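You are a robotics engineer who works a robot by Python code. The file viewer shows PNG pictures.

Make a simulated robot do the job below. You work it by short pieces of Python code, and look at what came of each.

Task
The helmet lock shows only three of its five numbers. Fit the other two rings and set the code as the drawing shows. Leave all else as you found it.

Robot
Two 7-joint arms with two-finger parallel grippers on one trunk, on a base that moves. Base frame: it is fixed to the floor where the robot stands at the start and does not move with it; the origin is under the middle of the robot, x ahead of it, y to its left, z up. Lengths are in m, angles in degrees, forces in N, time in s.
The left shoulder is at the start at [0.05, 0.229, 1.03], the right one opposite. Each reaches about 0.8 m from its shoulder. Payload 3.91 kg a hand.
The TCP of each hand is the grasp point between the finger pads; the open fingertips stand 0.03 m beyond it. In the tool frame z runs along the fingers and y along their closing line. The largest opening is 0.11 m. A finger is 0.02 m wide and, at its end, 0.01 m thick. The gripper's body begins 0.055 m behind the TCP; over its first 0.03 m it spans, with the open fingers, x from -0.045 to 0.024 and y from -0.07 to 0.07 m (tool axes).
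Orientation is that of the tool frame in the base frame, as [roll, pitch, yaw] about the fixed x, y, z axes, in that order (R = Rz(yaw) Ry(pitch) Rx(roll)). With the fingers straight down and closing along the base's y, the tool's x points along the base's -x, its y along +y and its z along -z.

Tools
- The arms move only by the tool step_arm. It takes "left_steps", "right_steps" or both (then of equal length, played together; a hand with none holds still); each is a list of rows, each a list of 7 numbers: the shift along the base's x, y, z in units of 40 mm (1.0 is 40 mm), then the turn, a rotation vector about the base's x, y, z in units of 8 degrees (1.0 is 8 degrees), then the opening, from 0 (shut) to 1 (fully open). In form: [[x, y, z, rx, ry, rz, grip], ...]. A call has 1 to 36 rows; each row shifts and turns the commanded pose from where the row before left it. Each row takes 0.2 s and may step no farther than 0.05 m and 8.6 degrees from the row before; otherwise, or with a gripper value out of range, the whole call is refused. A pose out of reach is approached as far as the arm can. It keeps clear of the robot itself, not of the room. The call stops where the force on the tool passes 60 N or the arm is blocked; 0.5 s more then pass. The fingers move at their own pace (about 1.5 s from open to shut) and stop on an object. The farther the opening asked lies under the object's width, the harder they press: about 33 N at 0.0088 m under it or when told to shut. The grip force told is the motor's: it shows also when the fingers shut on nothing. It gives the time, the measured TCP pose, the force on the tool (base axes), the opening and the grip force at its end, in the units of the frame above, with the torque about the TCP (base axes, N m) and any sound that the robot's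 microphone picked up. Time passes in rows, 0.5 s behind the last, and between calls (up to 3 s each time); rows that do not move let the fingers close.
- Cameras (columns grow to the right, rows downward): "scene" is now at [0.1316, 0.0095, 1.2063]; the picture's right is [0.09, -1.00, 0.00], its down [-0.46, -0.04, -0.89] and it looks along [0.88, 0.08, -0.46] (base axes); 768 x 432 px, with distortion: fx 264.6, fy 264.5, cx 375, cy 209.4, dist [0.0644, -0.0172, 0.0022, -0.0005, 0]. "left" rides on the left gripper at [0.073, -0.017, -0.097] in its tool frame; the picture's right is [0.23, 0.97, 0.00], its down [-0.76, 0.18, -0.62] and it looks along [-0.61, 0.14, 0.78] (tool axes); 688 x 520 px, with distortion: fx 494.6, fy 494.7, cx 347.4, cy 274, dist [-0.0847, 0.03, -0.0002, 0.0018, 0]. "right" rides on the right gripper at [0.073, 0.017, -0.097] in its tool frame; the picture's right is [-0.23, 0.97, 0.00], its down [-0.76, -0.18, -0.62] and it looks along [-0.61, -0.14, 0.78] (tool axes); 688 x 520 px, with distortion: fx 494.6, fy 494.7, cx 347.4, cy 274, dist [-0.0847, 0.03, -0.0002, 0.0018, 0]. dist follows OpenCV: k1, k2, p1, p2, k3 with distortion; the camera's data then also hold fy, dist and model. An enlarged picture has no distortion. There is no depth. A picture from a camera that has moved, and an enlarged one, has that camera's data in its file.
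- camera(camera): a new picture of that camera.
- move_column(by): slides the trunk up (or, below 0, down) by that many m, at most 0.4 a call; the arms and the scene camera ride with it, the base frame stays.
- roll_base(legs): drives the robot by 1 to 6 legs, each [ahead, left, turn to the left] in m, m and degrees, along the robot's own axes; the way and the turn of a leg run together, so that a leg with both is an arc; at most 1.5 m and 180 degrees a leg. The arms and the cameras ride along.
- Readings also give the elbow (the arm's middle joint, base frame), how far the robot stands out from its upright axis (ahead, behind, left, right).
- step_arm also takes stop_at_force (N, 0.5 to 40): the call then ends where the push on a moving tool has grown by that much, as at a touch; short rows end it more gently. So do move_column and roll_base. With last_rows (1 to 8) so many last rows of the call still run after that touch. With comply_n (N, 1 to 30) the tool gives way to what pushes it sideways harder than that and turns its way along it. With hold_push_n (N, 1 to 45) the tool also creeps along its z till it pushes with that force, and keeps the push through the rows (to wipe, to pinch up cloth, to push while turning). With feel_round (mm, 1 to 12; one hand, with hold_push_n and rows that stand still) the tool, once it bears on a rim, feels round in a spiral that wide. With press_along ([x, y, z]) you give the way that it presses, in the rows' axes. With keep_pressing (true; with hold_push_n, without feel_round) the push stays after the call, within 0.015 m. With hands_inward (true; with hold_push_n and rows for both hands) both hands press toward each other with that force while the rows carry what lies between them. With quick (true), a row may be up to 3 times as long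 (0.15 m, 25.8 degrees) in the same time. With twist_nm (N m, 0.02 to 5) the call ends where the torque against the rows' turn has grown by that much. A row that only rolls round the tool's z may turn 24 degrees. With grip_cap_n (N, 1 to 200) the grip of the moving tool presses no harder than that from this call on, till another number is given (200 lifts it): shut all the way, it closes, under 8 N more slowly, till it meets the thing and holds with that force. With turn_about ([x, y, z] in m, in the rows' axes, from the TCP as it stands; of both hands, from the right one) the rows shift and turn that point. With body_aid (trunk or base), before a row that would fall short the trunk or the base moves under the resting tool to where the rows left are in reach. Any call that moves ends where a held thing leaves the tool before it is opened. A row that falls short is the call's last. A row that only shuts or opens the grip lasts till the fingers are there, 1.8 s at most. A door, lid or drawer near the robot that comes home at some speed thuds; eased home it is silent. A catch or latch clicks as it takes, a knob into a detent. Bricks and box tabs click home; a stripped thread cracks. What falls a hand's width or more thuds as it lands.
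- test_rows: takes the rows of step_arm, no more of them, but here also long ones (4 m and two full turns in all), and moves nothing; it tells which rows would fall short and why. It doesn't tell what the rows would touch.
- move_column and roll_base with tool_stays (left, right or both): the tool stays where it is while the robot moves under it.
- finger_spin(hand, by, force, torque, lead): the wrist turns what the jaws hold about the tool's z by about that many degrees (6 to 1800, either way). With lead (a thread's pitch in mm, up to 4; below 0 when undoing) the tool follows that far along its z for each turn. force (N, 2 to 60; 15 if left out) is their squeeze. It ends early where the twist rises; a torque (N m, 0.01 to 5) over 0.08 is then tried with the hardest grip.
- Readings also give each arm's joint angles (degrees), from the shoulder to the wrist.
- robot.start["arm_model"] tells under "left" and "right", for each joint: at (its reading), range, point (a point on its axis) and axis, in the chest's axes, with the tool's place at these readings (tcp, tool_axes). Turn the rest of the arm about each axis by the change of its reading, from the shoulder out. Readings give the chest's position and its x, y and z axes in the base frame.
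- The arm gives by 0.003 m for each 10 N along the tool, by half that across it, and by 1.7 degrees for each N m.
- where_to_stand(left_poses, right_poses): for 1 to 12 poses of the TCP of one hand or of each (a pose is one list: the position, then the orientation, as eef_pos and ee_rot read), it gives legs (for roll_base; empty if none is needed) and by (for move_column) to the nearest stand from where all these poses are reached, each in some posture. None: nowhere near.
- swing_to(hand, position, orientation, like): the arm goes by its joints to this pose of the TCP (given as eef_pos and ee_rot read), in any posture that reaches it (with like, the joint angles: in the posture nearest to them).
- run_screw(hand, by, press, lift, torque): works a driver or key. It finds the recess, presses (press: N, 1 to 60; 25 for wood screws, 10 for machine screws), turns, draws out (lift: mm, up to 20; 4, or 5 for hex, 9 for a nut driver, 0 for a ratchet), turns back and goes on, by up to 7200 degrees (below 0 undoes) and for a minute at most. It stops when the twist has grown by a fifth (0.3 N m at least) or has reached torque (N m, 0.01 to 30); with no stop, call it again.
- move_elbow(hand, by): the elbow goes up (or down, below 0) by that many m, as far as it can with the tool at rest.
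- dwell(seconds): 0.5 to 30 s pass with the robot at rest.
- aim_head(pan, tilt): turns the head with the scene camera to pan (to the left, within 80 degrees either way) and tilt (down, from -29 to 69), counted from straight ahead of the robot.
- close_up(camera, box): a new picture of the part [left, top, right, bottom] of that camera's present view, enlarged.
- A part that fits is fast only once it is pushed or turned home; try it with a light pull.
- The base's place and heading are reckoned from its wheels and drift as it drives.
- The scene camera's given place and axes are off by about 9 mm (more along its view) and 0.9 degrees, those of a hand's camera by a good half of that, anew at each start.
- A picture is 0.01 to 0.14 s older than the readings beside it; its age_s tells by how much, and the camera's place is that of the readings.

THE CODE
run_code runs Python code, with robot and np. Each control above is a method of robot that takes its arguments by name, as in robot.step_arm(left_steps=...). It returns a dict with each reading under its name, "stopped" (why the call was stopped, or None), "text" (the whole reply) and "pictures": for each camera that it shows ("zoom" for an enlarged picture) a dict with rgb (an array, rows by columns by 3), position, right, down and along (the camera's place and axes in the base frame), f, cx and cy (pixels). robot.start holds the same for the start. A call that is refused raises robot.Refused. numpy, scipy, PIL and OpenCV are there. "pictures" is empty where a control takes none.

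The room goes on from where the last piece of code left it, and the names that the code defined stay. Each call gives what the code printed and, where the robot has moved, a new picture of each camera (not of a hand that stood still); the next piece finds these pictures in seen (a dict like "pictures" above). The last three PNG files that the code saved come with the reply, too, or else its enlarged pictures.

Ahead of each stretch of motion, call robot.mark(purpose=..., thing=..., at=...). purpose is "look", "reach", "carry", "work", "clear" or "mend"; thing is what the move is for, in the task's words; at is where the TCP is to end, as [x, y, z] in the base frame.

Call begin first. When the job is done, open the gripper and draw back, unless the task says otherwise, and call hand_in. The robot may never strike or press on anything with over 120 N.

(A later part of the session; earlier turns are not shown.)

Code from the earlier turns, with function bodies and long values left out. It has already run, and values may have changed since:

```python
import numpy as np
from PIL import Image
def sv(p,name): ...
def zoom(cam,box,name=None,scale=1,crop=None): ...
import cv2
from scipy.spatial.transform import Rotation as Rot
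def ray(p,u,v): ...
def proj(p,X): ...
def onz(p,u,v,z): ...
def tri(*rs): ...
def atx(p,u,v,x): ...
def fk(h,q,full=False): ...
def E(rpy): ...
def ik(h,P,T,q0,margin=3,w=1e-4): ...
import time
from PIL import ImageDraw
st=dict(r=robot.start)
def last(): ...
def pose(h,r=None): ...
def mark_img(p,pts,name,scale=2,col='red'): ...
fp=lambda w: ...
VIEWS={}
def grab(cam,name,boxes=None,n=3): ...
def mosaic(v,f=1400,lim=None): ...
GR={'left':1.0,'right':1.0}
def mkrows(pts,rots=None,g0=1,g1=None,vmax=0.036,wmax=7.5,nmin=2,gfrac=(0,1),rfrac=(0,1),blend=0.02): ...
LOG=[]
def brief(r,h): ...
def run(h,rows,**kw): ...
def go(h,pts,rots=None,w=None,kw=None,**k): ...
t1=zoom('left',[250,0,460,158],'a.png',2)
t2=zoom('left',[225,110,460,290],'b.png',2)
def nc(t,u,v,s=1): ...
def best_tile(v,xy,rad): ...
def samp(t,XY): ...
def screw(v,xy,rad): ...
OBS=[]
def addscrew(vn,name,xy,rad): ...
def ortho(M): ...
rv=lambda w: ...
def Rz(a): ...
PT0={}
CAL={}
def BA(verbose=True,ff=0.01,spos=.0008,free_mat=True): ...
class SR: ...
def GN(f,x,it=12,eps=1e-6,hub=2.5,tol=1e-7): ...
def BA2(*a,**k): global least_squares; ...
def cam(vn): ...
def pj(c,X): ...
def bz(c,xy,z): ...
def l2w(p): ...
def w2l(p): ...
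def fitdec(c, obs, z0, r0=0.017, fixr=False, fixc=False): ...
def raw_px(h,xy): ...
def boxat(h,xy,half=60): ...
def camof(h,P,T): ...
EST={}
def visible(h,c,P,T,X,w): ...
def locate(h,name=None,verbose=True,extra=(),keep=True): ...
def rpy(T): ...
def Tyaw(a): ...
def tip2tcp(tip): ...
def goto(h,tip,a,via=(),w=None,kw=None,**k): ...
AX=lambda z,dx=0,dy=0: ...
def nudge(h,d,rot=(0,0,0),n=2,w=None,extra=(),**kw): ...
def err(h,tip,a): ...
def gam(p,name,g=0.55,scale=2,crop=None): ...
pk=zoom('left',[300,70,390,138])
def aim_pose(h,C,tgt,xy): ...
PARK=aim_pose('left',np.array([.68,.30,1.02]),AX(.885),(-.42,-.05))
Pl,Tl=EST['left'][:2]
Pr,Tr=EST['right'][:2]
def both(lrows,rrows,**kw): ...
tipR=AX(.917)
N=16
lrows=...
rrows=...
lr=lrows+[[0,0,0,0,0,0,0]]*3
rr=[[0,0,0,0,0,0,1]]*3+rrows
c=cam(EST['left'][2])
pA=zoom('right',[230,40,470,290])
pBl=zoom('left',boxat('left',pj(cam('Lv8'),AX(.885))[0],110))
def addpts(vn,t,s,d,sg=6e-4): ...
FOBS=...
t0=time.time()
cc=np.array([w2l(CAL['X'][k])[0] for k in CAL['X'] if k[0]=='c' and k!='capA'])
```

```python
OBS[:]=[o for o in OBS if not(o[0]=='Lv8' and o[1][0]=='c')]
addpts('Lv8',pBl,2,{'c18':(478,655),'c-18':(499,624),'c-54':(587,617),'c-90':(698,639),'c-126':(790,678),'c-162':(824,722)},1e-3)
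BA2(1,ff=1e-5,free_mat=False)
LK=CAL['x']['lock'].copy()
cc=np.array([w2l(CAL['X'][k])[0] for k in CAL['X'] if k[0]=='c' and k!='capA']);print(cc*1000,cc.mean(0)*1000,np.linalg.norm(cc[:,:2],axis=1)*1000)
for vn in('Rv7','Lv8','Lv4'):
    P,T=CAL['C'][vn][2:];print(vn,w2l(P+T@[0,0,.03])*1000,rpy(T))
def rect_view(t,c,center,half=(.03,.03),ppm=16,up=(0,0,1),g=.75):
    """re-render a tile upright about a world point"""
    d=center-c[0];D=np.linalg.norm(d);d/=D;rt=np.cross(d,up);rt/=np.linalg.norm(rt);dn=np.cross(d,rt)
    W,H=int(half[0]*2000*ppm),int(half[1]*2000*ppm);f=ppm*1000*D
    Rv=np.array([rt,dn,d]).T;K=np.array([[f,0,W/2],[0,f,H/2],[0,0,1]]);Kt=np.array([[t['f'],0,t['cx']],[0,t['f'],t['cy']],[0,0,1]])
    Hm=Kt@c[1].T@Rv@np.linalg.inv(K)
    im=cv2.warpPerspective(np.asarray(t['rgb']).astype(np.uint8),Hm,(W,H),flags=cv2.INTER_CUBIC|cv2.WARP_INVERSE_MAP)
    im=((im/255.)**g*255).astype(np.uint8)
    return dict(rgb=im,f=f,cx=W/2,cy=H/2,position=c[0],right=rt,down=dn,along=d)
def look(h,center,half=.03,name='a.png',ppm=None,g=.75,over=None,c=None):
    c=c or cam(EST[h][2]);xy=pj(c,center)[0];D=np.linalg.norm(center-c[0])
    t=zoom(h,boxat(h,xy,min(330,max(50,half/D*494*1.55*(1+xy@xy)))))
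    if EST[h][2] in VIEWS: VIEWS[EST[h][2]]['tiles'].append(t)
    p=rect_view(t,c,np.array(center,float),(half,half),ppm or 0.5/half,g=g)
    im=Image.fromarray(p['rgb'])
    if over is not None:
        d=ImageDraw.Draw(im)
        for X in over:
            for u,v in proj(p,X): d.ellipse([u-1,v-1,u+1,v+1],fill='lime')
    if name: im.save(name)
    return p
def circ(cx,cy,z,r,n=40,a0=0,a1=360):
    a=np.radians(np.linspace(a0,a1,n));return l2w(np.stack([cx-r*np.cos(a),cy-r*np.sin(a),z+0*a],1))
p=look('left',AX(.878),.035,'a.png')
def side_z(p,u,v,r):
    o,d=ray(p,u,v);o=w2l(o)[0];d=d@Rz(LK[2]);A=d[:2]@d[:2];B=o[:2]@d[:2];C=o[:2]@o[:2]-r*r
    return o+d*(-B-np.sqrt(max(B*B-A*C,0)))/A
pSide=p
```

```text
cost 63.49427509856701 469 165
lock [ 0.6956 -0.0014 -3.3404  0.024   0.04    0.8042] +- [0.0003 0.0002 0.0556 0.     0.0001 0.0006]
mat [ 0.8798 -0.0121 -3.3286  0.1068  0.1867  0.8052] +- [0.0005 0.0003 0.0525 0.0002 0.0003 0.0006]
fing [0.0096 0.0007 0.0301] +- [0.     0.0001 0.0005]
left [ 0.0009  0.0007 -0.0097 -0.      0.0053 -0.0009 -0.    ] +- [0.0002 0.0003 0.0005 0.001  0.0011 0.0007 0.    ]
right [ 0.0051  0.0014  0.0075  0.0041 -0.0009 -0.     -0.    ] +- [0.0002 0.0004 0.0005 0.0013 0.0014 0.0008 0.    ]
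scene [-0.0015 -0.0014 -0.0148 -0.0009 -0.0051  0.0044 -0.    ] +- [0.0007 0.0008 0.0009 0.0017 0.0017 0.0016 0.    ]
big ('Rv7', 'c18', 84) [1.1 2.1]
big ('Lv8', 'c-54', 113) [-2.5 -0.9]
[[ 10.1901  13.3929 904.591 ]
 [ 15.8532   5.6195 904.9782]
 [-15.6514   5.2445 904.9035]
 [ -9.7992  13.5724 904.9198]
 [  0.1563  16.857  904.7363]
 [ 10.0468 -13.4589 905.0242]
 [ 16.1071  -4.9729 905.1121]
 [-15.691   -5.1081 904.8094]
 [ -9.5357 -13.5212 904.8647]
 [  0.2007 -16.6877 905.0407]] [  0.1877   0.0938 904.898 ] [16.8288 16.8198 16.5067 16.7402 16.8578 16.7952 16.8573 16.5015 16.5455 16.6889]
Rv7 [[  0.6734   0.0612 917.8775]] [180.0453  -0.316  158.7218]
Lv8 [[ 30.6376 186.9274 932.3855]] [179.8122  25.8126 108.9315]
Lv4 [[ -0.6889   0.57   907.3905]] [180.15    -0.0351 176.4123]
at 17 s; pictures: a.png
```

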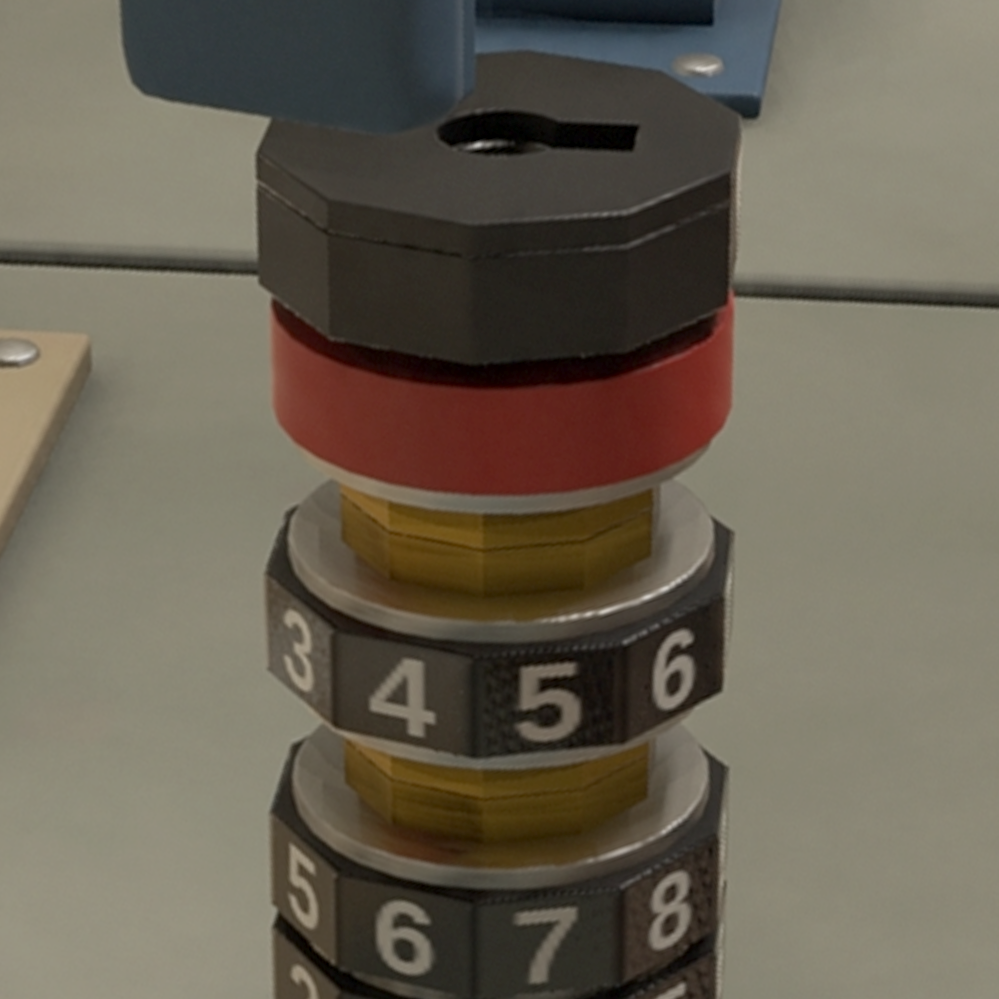

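```python
for n,(u,v,r) in dict(captop=(470,223,.0167),capbot=(470,364,.0167),coltop=(470,385,.016),colbot=(500,493,.016),w1bot=(500,513,.015),s1bot=(485,596,.0114),w2top=(500,620,.015),w2bot=(500,641,.015),r2top=(472,657,.0167),r2bot=(473,757,.0167),w3bot=(500,771,.015),s3bot=(487,844,.0114),w4top=(500,868,.015),w4bot=(500,887,.015),r4top=(475,905,.0167)).items():
    print(n,side_z(pSide,u,v,r)*1000)
print('sleeve w',(657-340)/14.286,'washer',(714-288)/14.286,'collar',(733-272)/14.286)
```

```text
captop [ -0.0331  16.7    905.4562]
capbot [ -0.0069  16.7    895.5563]
coltop [  0.0835  15.9998 893.7479]
colbot [ -1.8846  15.8886 885.9842]
w1bot [ -1.7691  14.8953 884.0458]
s1bot [ -0.3348  11.3951 876.0797]
w2top [ -1.7694  14.8953 876.0781]
w2bot [ -1.7695  14.8953 874.4943]
r2top [ -0.0854  16.6998 874.0983]
r2bot [ -0.1349  16.6995 866.4854]
w3bot [ -1.7699  14.8952 864.5403]
s3bot [ -0.4497  11.3911 856.7982]
w4top [ -1.7703  14.8952 856.9408]
w4bot [ -1.7703  14.8952 855.4345]
r4top [ -0.2461  16.6982 854.9344]
sleeve w 22.189556208875825 washer 29.81940361192776 collar 32.26935461290774
at 17 s; pictures: none, as the robot has not moved
```

```python
EST['right']=(*CAL['C']['Rv7'][2:],'Rv7')
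robot.mark(purpose='reach',thing='end cap',at=list(tip2tcp(AX(.8968))))
r=goto('right',AX(.8968),-18,w=0.038,vmax=.01)
v=locate('right')
d,w_=err('right',AX(.8968),-18);print(d*1000,w_)
p=look('left',AX(.89),.03,'a.png')
```

```text
right pos [ 0.6945 -0.0014  0.9265] rot [179.9, 0.3, 158.8] F [0.3, 0.5, -0.5] M [0.03, -0.03, 0.0] open 0.038 gf 0.0 stop None t 18.1 chest z 1.0966
   > right joints allow a turn about the tool's z of: [240.0, -100.0]
Rv9 P [ 0.6946 -0.001   0.9271] tip(lock,mm) [ -0.94   0.36 897.13] rpy [179.87   0.23 158.81] ['sNR', 'sFL'] cost 1.5 sd mm [0.16 0.16 0.13]
[ 1.0559 -0.3943 -0.3326] [-0.038   0.2629 -0.1487]
at 18 s; pictures: scene, right, a.png
```

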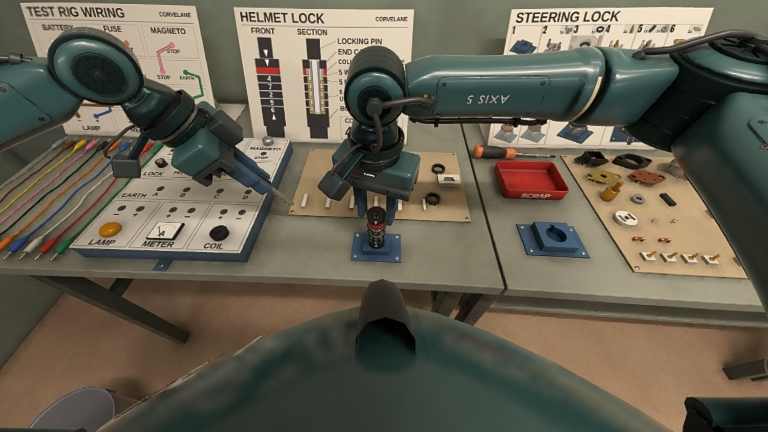

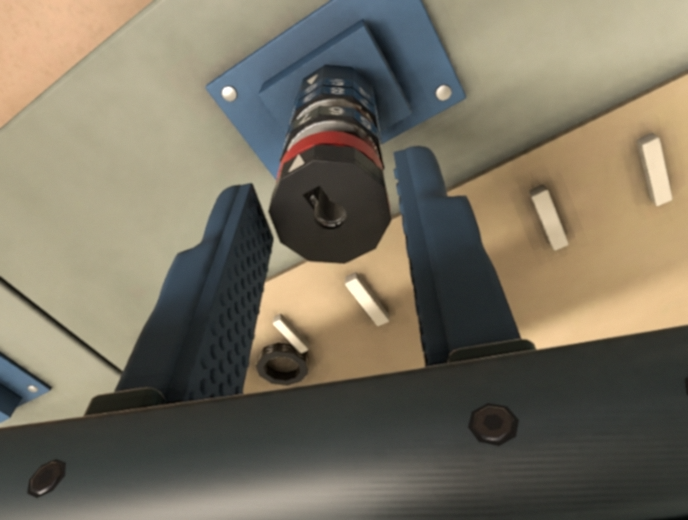

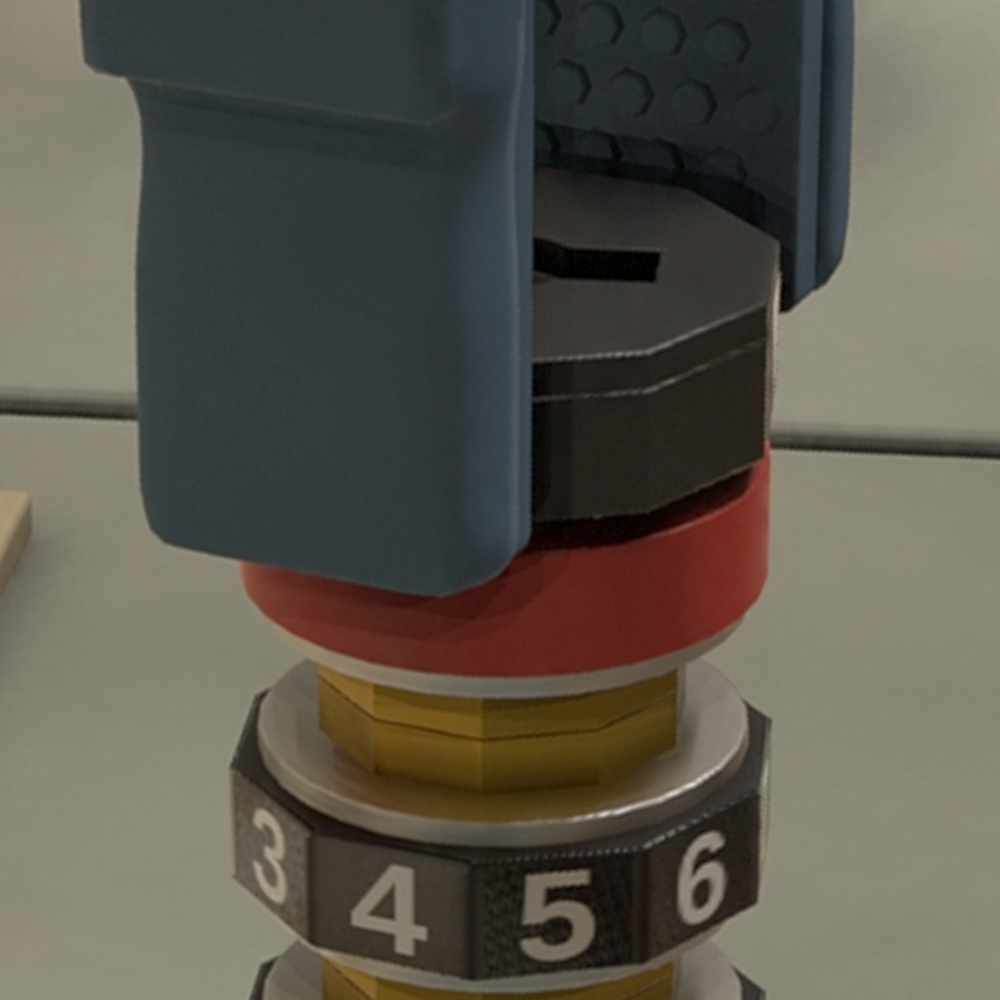

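```python
r=nudge('right',[.0008,-.0003,-.0003],w_,w=0.034,extra=[[0,0,0,0,0,0,0]])
v=locate('right');CAP_GRASP=EST['right']
robot.mark(purpose='work',thing='end cap',at=list(tip2tcp(AX(.8998))))
r=run('right',[[0,0,.0005/.04,0,0,0,0]]*6,stop_at_force=5)
v=locate('right')
p=look('left',AX(.89),.03,'a.png')
```

```text
right pos [ 0.6962 -0.0008  0.9258] rot [-179.9, -0.1, 158.4] F [0.1, -0.1, 2.8] M [-0.01, -0.06, 0.01] open 0.0315 gf 33.3 stop None t 19.0 chest z 1.0966
   > right joints allow a turn about the tool's z of: [240.0, -100.0]
Rv10 P [ 0.696  -0.0011  0.9272] tip(lock,mm) [  0.31   0.35 897.24] rpy [180.01  -0.1  158.29] ['sNR', 'sFL'] cost 3.0 sd mm [0.17 0.16 0.14]
right pos [ 0.6965 -0.0016  0.9273] rot [-179.9, -0.1, 158.4] F [0.6, 0.1, -2.0] M [0.0, -0.06, 0.02] open 0.0316 gf 33.0 stop None t 20.4 chest z 1.0966
   > right joints allow a turn about the tool's z of: [240.0, -100.0]
Rv11 P [ 0.6957 -0.0013  0.9288] tip(lock,mm) [  0.05   0.15 898.8 ] rpy [180.03  -0.14 158.32] ['sNR', 'sFL'] cost 3.7 sd mm [0.17 0.17 0.14]
at 20 s; pictures: scene, right, a.png
```

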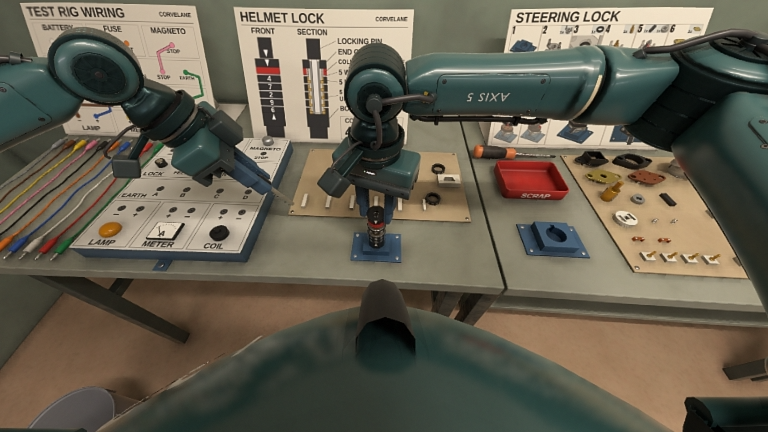

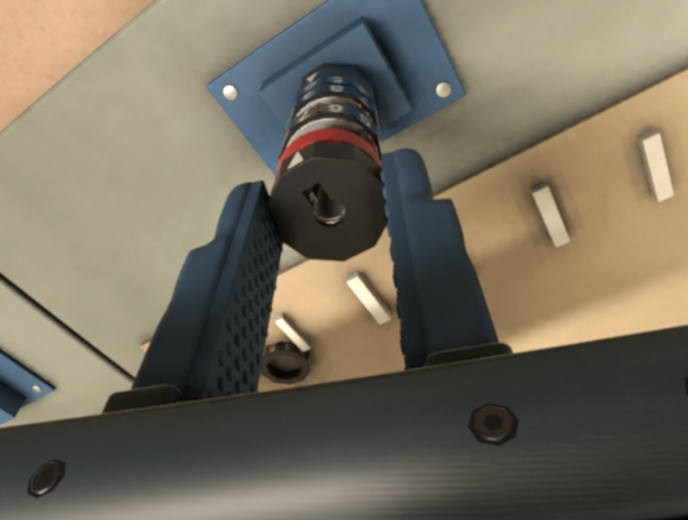

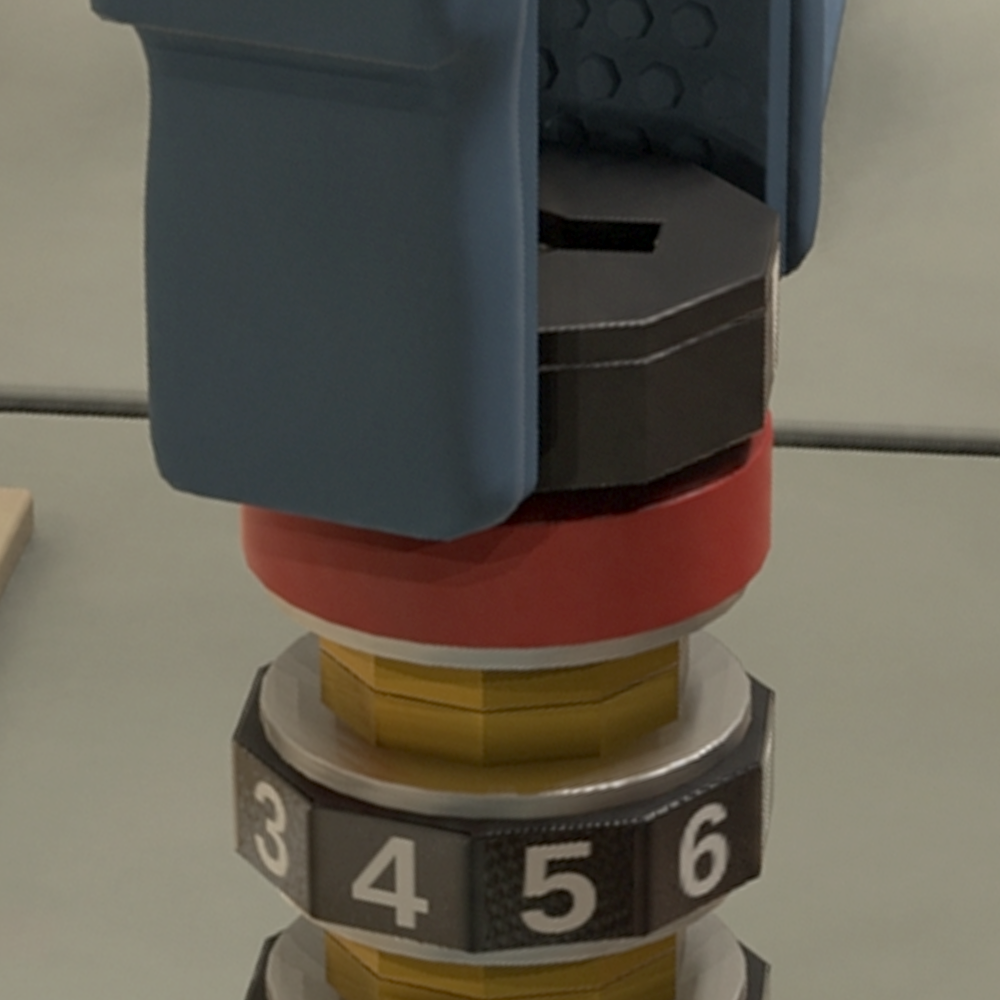

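```python
r=nudge('right',[0,0,-.0026],n=2)
v=locate('right')
r=run('right',[[0,0,0,0,0,3/8,0]]*8,twist_nm=0.5)
v=locate('right')
p=look('left',AX(.865),.05,'a.png')
p=zoom('right',[230,40,470,290],'b.png',2)
```

```text
right pos [ 0.6952 -0.0012  0.9274] rot [179.9, 0.1, 158.3] F [1.8, 0.6, 0.8] M [-0.05, -0.1, 0.03] open 0.0316 gf 32.9 stop None t 21.3 chest z 1.0966
   > right joints allow a turn about the tool's z of: [240.0, -100.0]
Rv12 P [ 0.6952 -0.0013  0.9273] tip(lock,mm) [ -0.37   0.15 897.26] rpy [179.9    0.06 158.33] ['sNR', 'sFL'] cost 1.6 sd mm [0.17 0.16 0.13]
right pos [ 0.6965 -0.0012  0.9276] rot [179.8, 0.1, 163.2] F [-0.5, -0.1, 0.4] M [-0.06, 0.01, 0.03] open 0.0313 gf 33.0 stop stopped in row 4 (right hand): the torque grew by the amount asked; the commanded pose is now the measured one t 22.4 chest z 1.0966
   > right joints allow a turn about the tool's z of: [250.0, -90.0]
   > stopped in row 4 (right hand): the torque grew by the amount asked; the commanded pose is now the measured one
Rv13 P [ 0.6959 -0.0011  0.9272] tip(lock,mm) [  0.36   0.33 897.24] rpy [179.95   0.09 163.23] ['sNR', 'sFL', 'mNR'] cost 2.2 sd mm [0.15 0.11 0.13]
at 22 s; pictures: scene, right, a.png, b.png
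```

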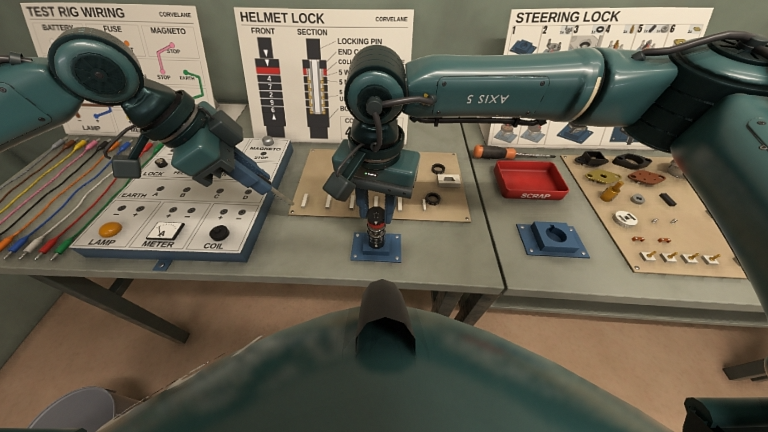

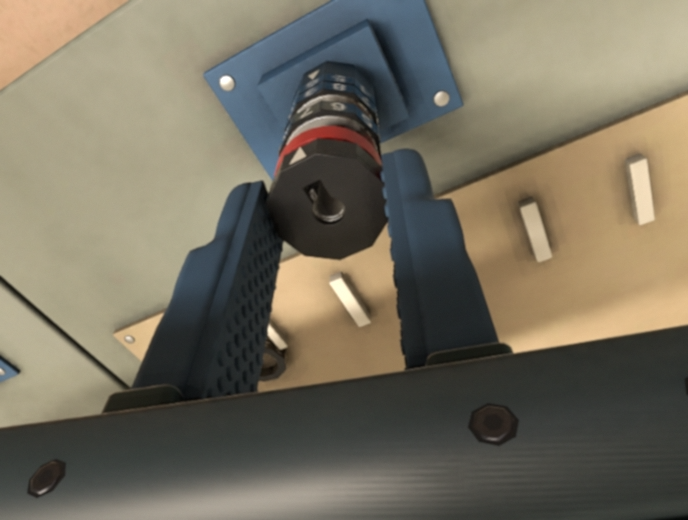

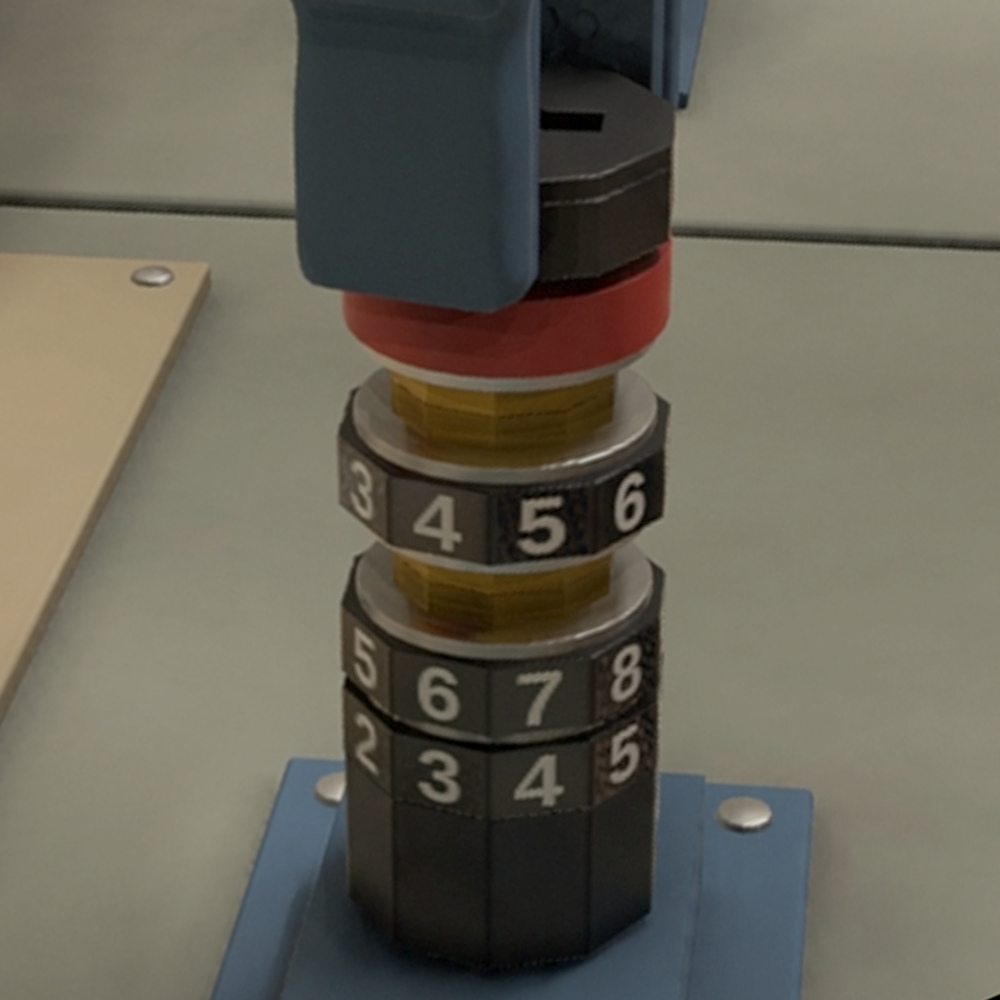

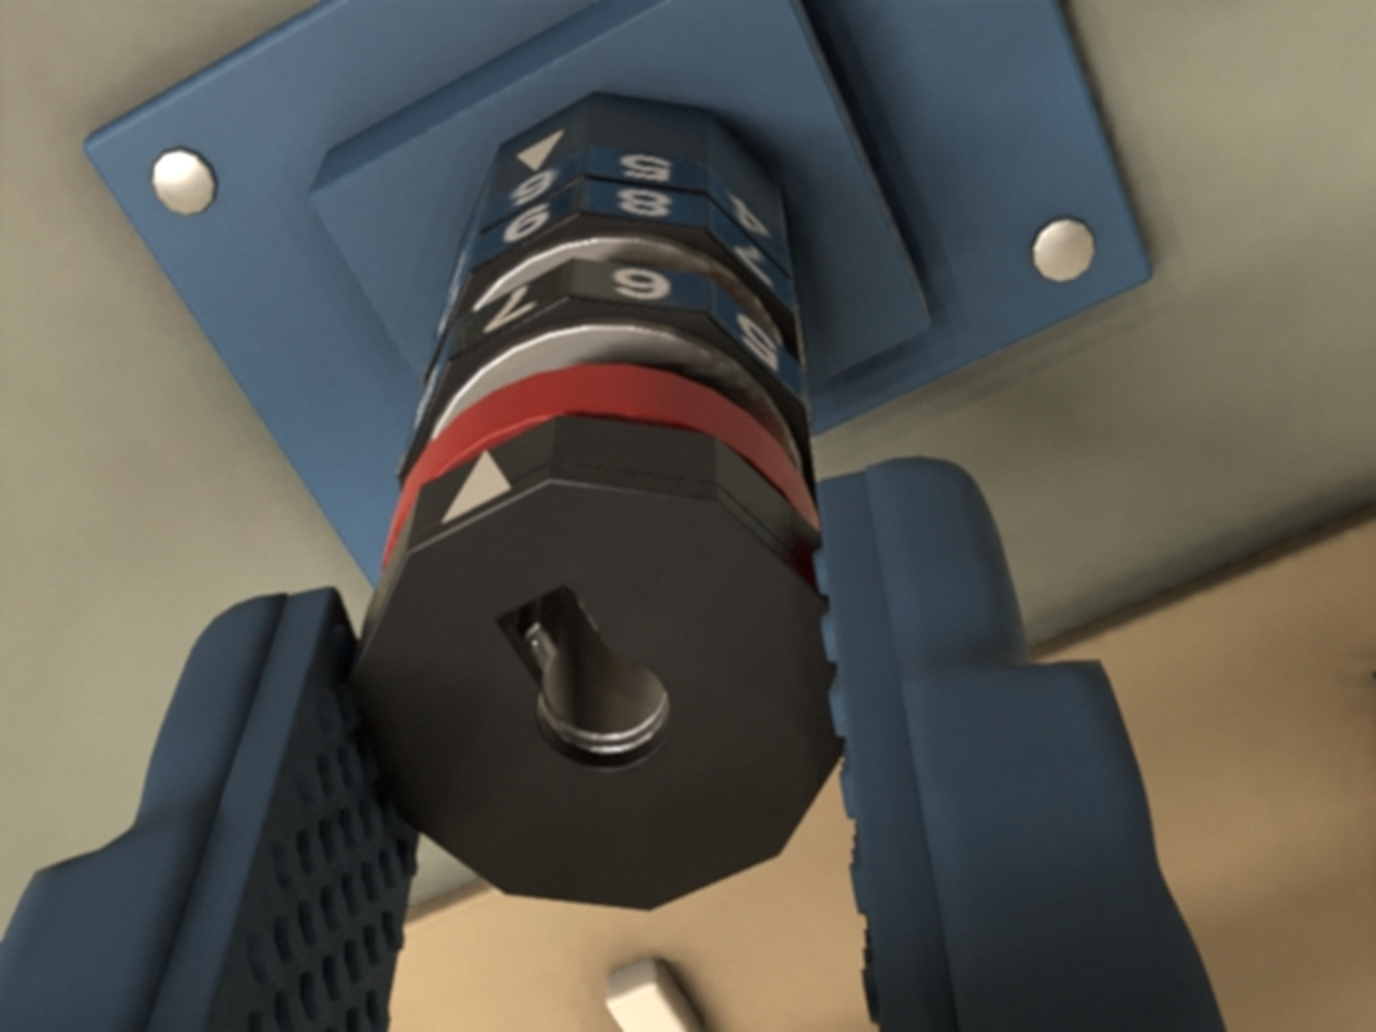

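```python
pq=p;c=cam('Rv13')
def fd(c,t,s,d,z,**k): x,cost=fitdec(c,[(a,nc(t,u,v,s)) for a,(u,v) in d.items()],z,**k);return np.round(x*[1000,1000,1000,1000,1],2),cost
print('cap',fd(c,pq,2,{-18:(551,479),18:(408,552),-54:(718,500),-162:(780,855),162:(650,909),126:(508,892)},.905,r0=.0168,fixr=True))
print('ring2',fd(c,pq,2,{-18:(570,296),-54:(710,311),18:(448,360)},.874,r0=.0168,fixr=True))
print('body',fd(c,pq,2,{-18:(596,92),-54:(706,107),18:(500,137)},.82,r0=.0168,fixr=True))
c=cam('Rv7')
print('before: cap',fd(c,pA,2,{18:(428,424),-18:(553,356),-54:(697,365),-126:(832,586),162:(664,755),126:(532,745),90:(427,671),54:(385,551)},.905,r0=.0168,fixr=True))
print('before: body',fd(c,pA,2,{-18:(594,43),-54:(697,52),18:(510,91)},.82,r0=.0168,fixr=True))
p=zoom('right',[290,160,370,240]);gam(p,'a.png')
p=look('left',AX(.893),.02,'b.png',g=.5)
p=zoom('scene',[355,200,397,256]);gam(p,'c.png',g=.7)
```

```text
cap (array([  0.42,   0.22, 904.03,  16.8 ,   1.43]), np.float64(3.9))
ring2 (array([ -0.35,   0.68, 874.57,  16.8 ,   2.05]), np.float64(3.7))
body (array([ -0.48,   0.21, 820.35,  16.8 ,  -0.63]), np.float64(10.3))
before: cap (array([  0.49,  -0.16, 904.27,  16.8 ,   0.06]), np.float64(17.9))
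before: body (array([ -0.24,  -0.17, 820.21,  16.8 ,  -1.85]), np.float64(7.2))
at 22 s; pictures: a.png, b.png, c.png
```

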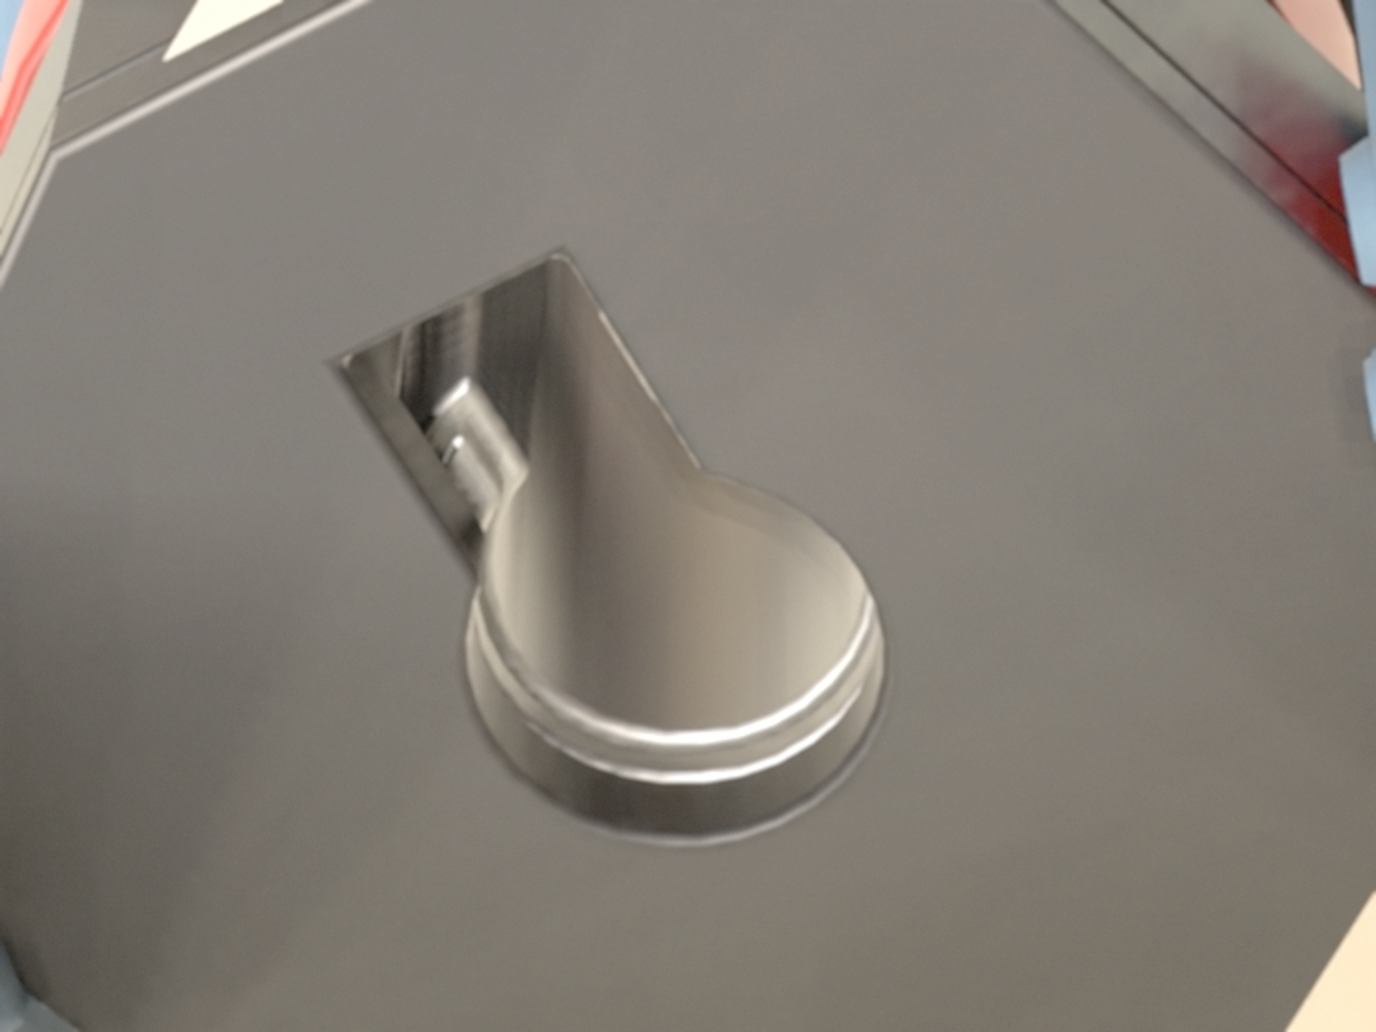

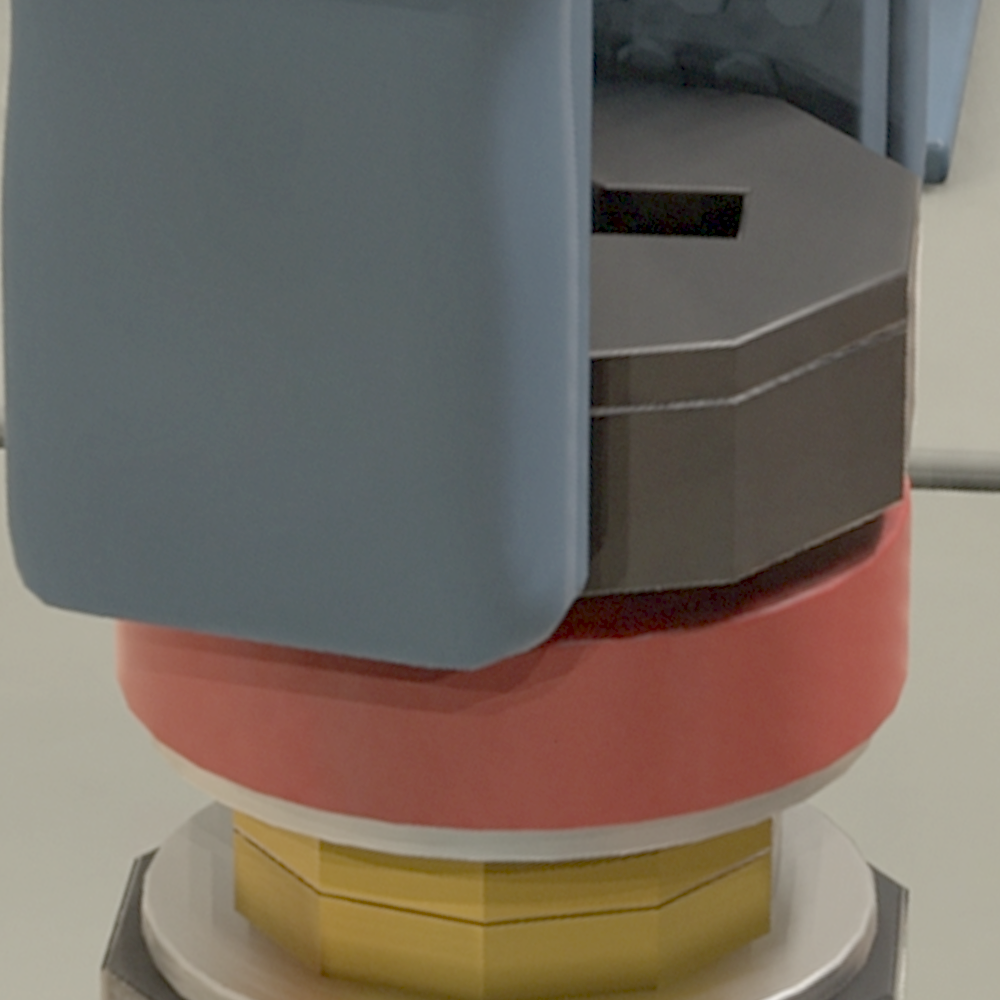

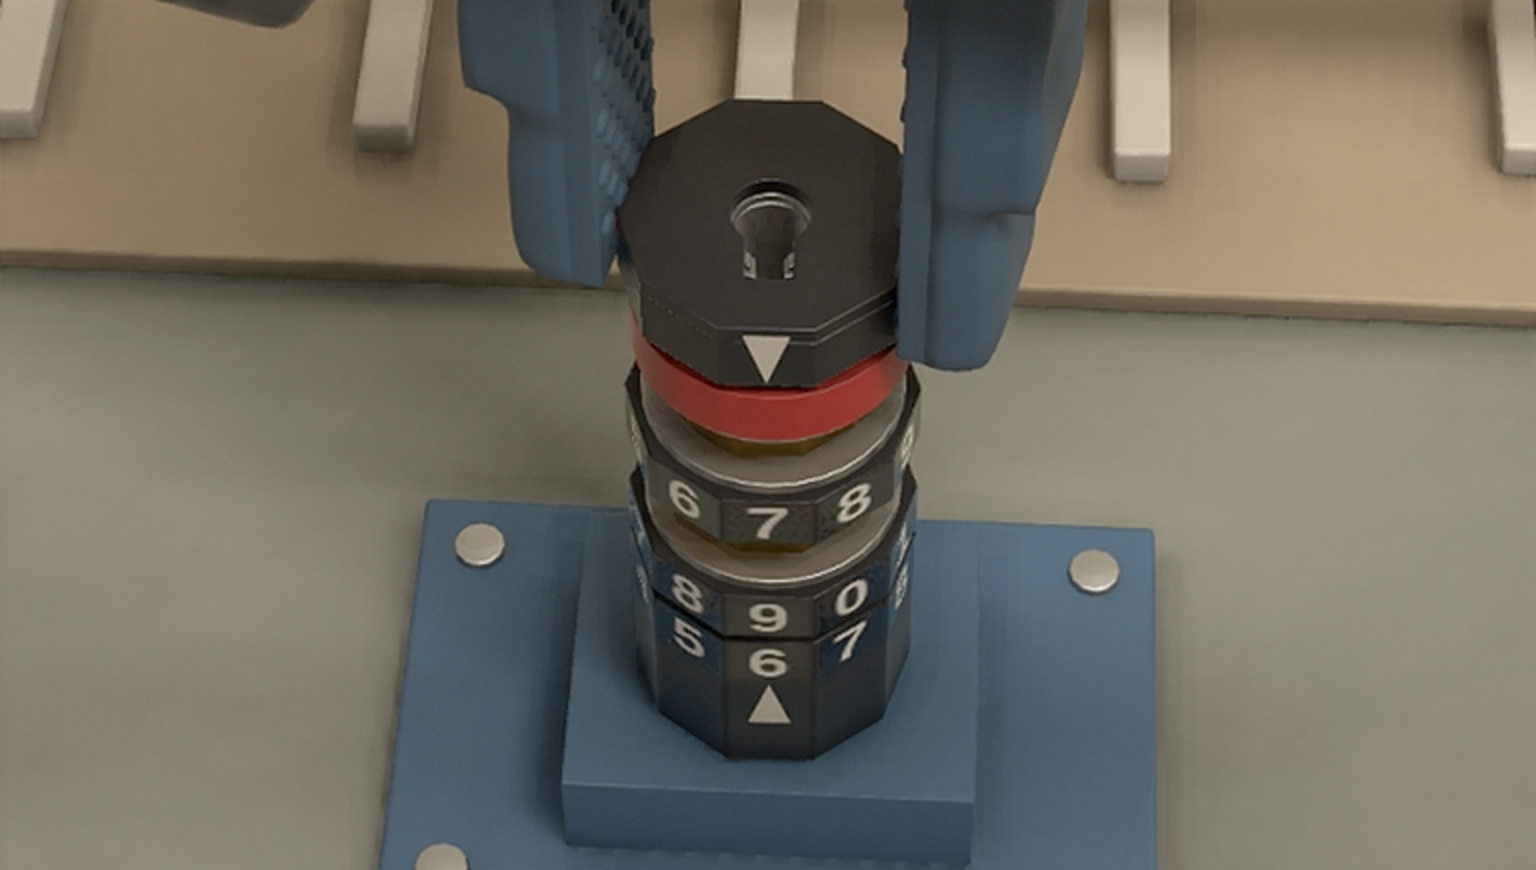

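```python
rows=[[0,0,0,0,0,1.5/8,0]]*2+[[0,0,.0008/.04,0,0,.6/8,0]]*5
r=run('right',rows,twist_nm=0.9)
v=locate('right')
p=look('left',AX(.865),.05,'a.png')
```

```text
right pos [0.6957 0.     0.9316] rot [179.9, 0.2, 169.3] F [-0.2, 0.1, 0.5] M [0.0, -0.01, 0.02] open 0.0319 gf 33.6 stop None t 25.1 chest z 1.0967
   > right joints allow a turn about the tool's z of: [250.0, -90.0]
   > heard: pop
Rv14 P [ 0.6963 -0.0004  0.9321] tip(lock,mm) [  0.67   1.1  902.08] rpy [179.91   0.16 169.25] ['sNR', 'sFL', 'mNR'] cost 1.7 sd mm [0.16 0.12 0.13]
at 25 s; pictures: scene, right, a.png
```

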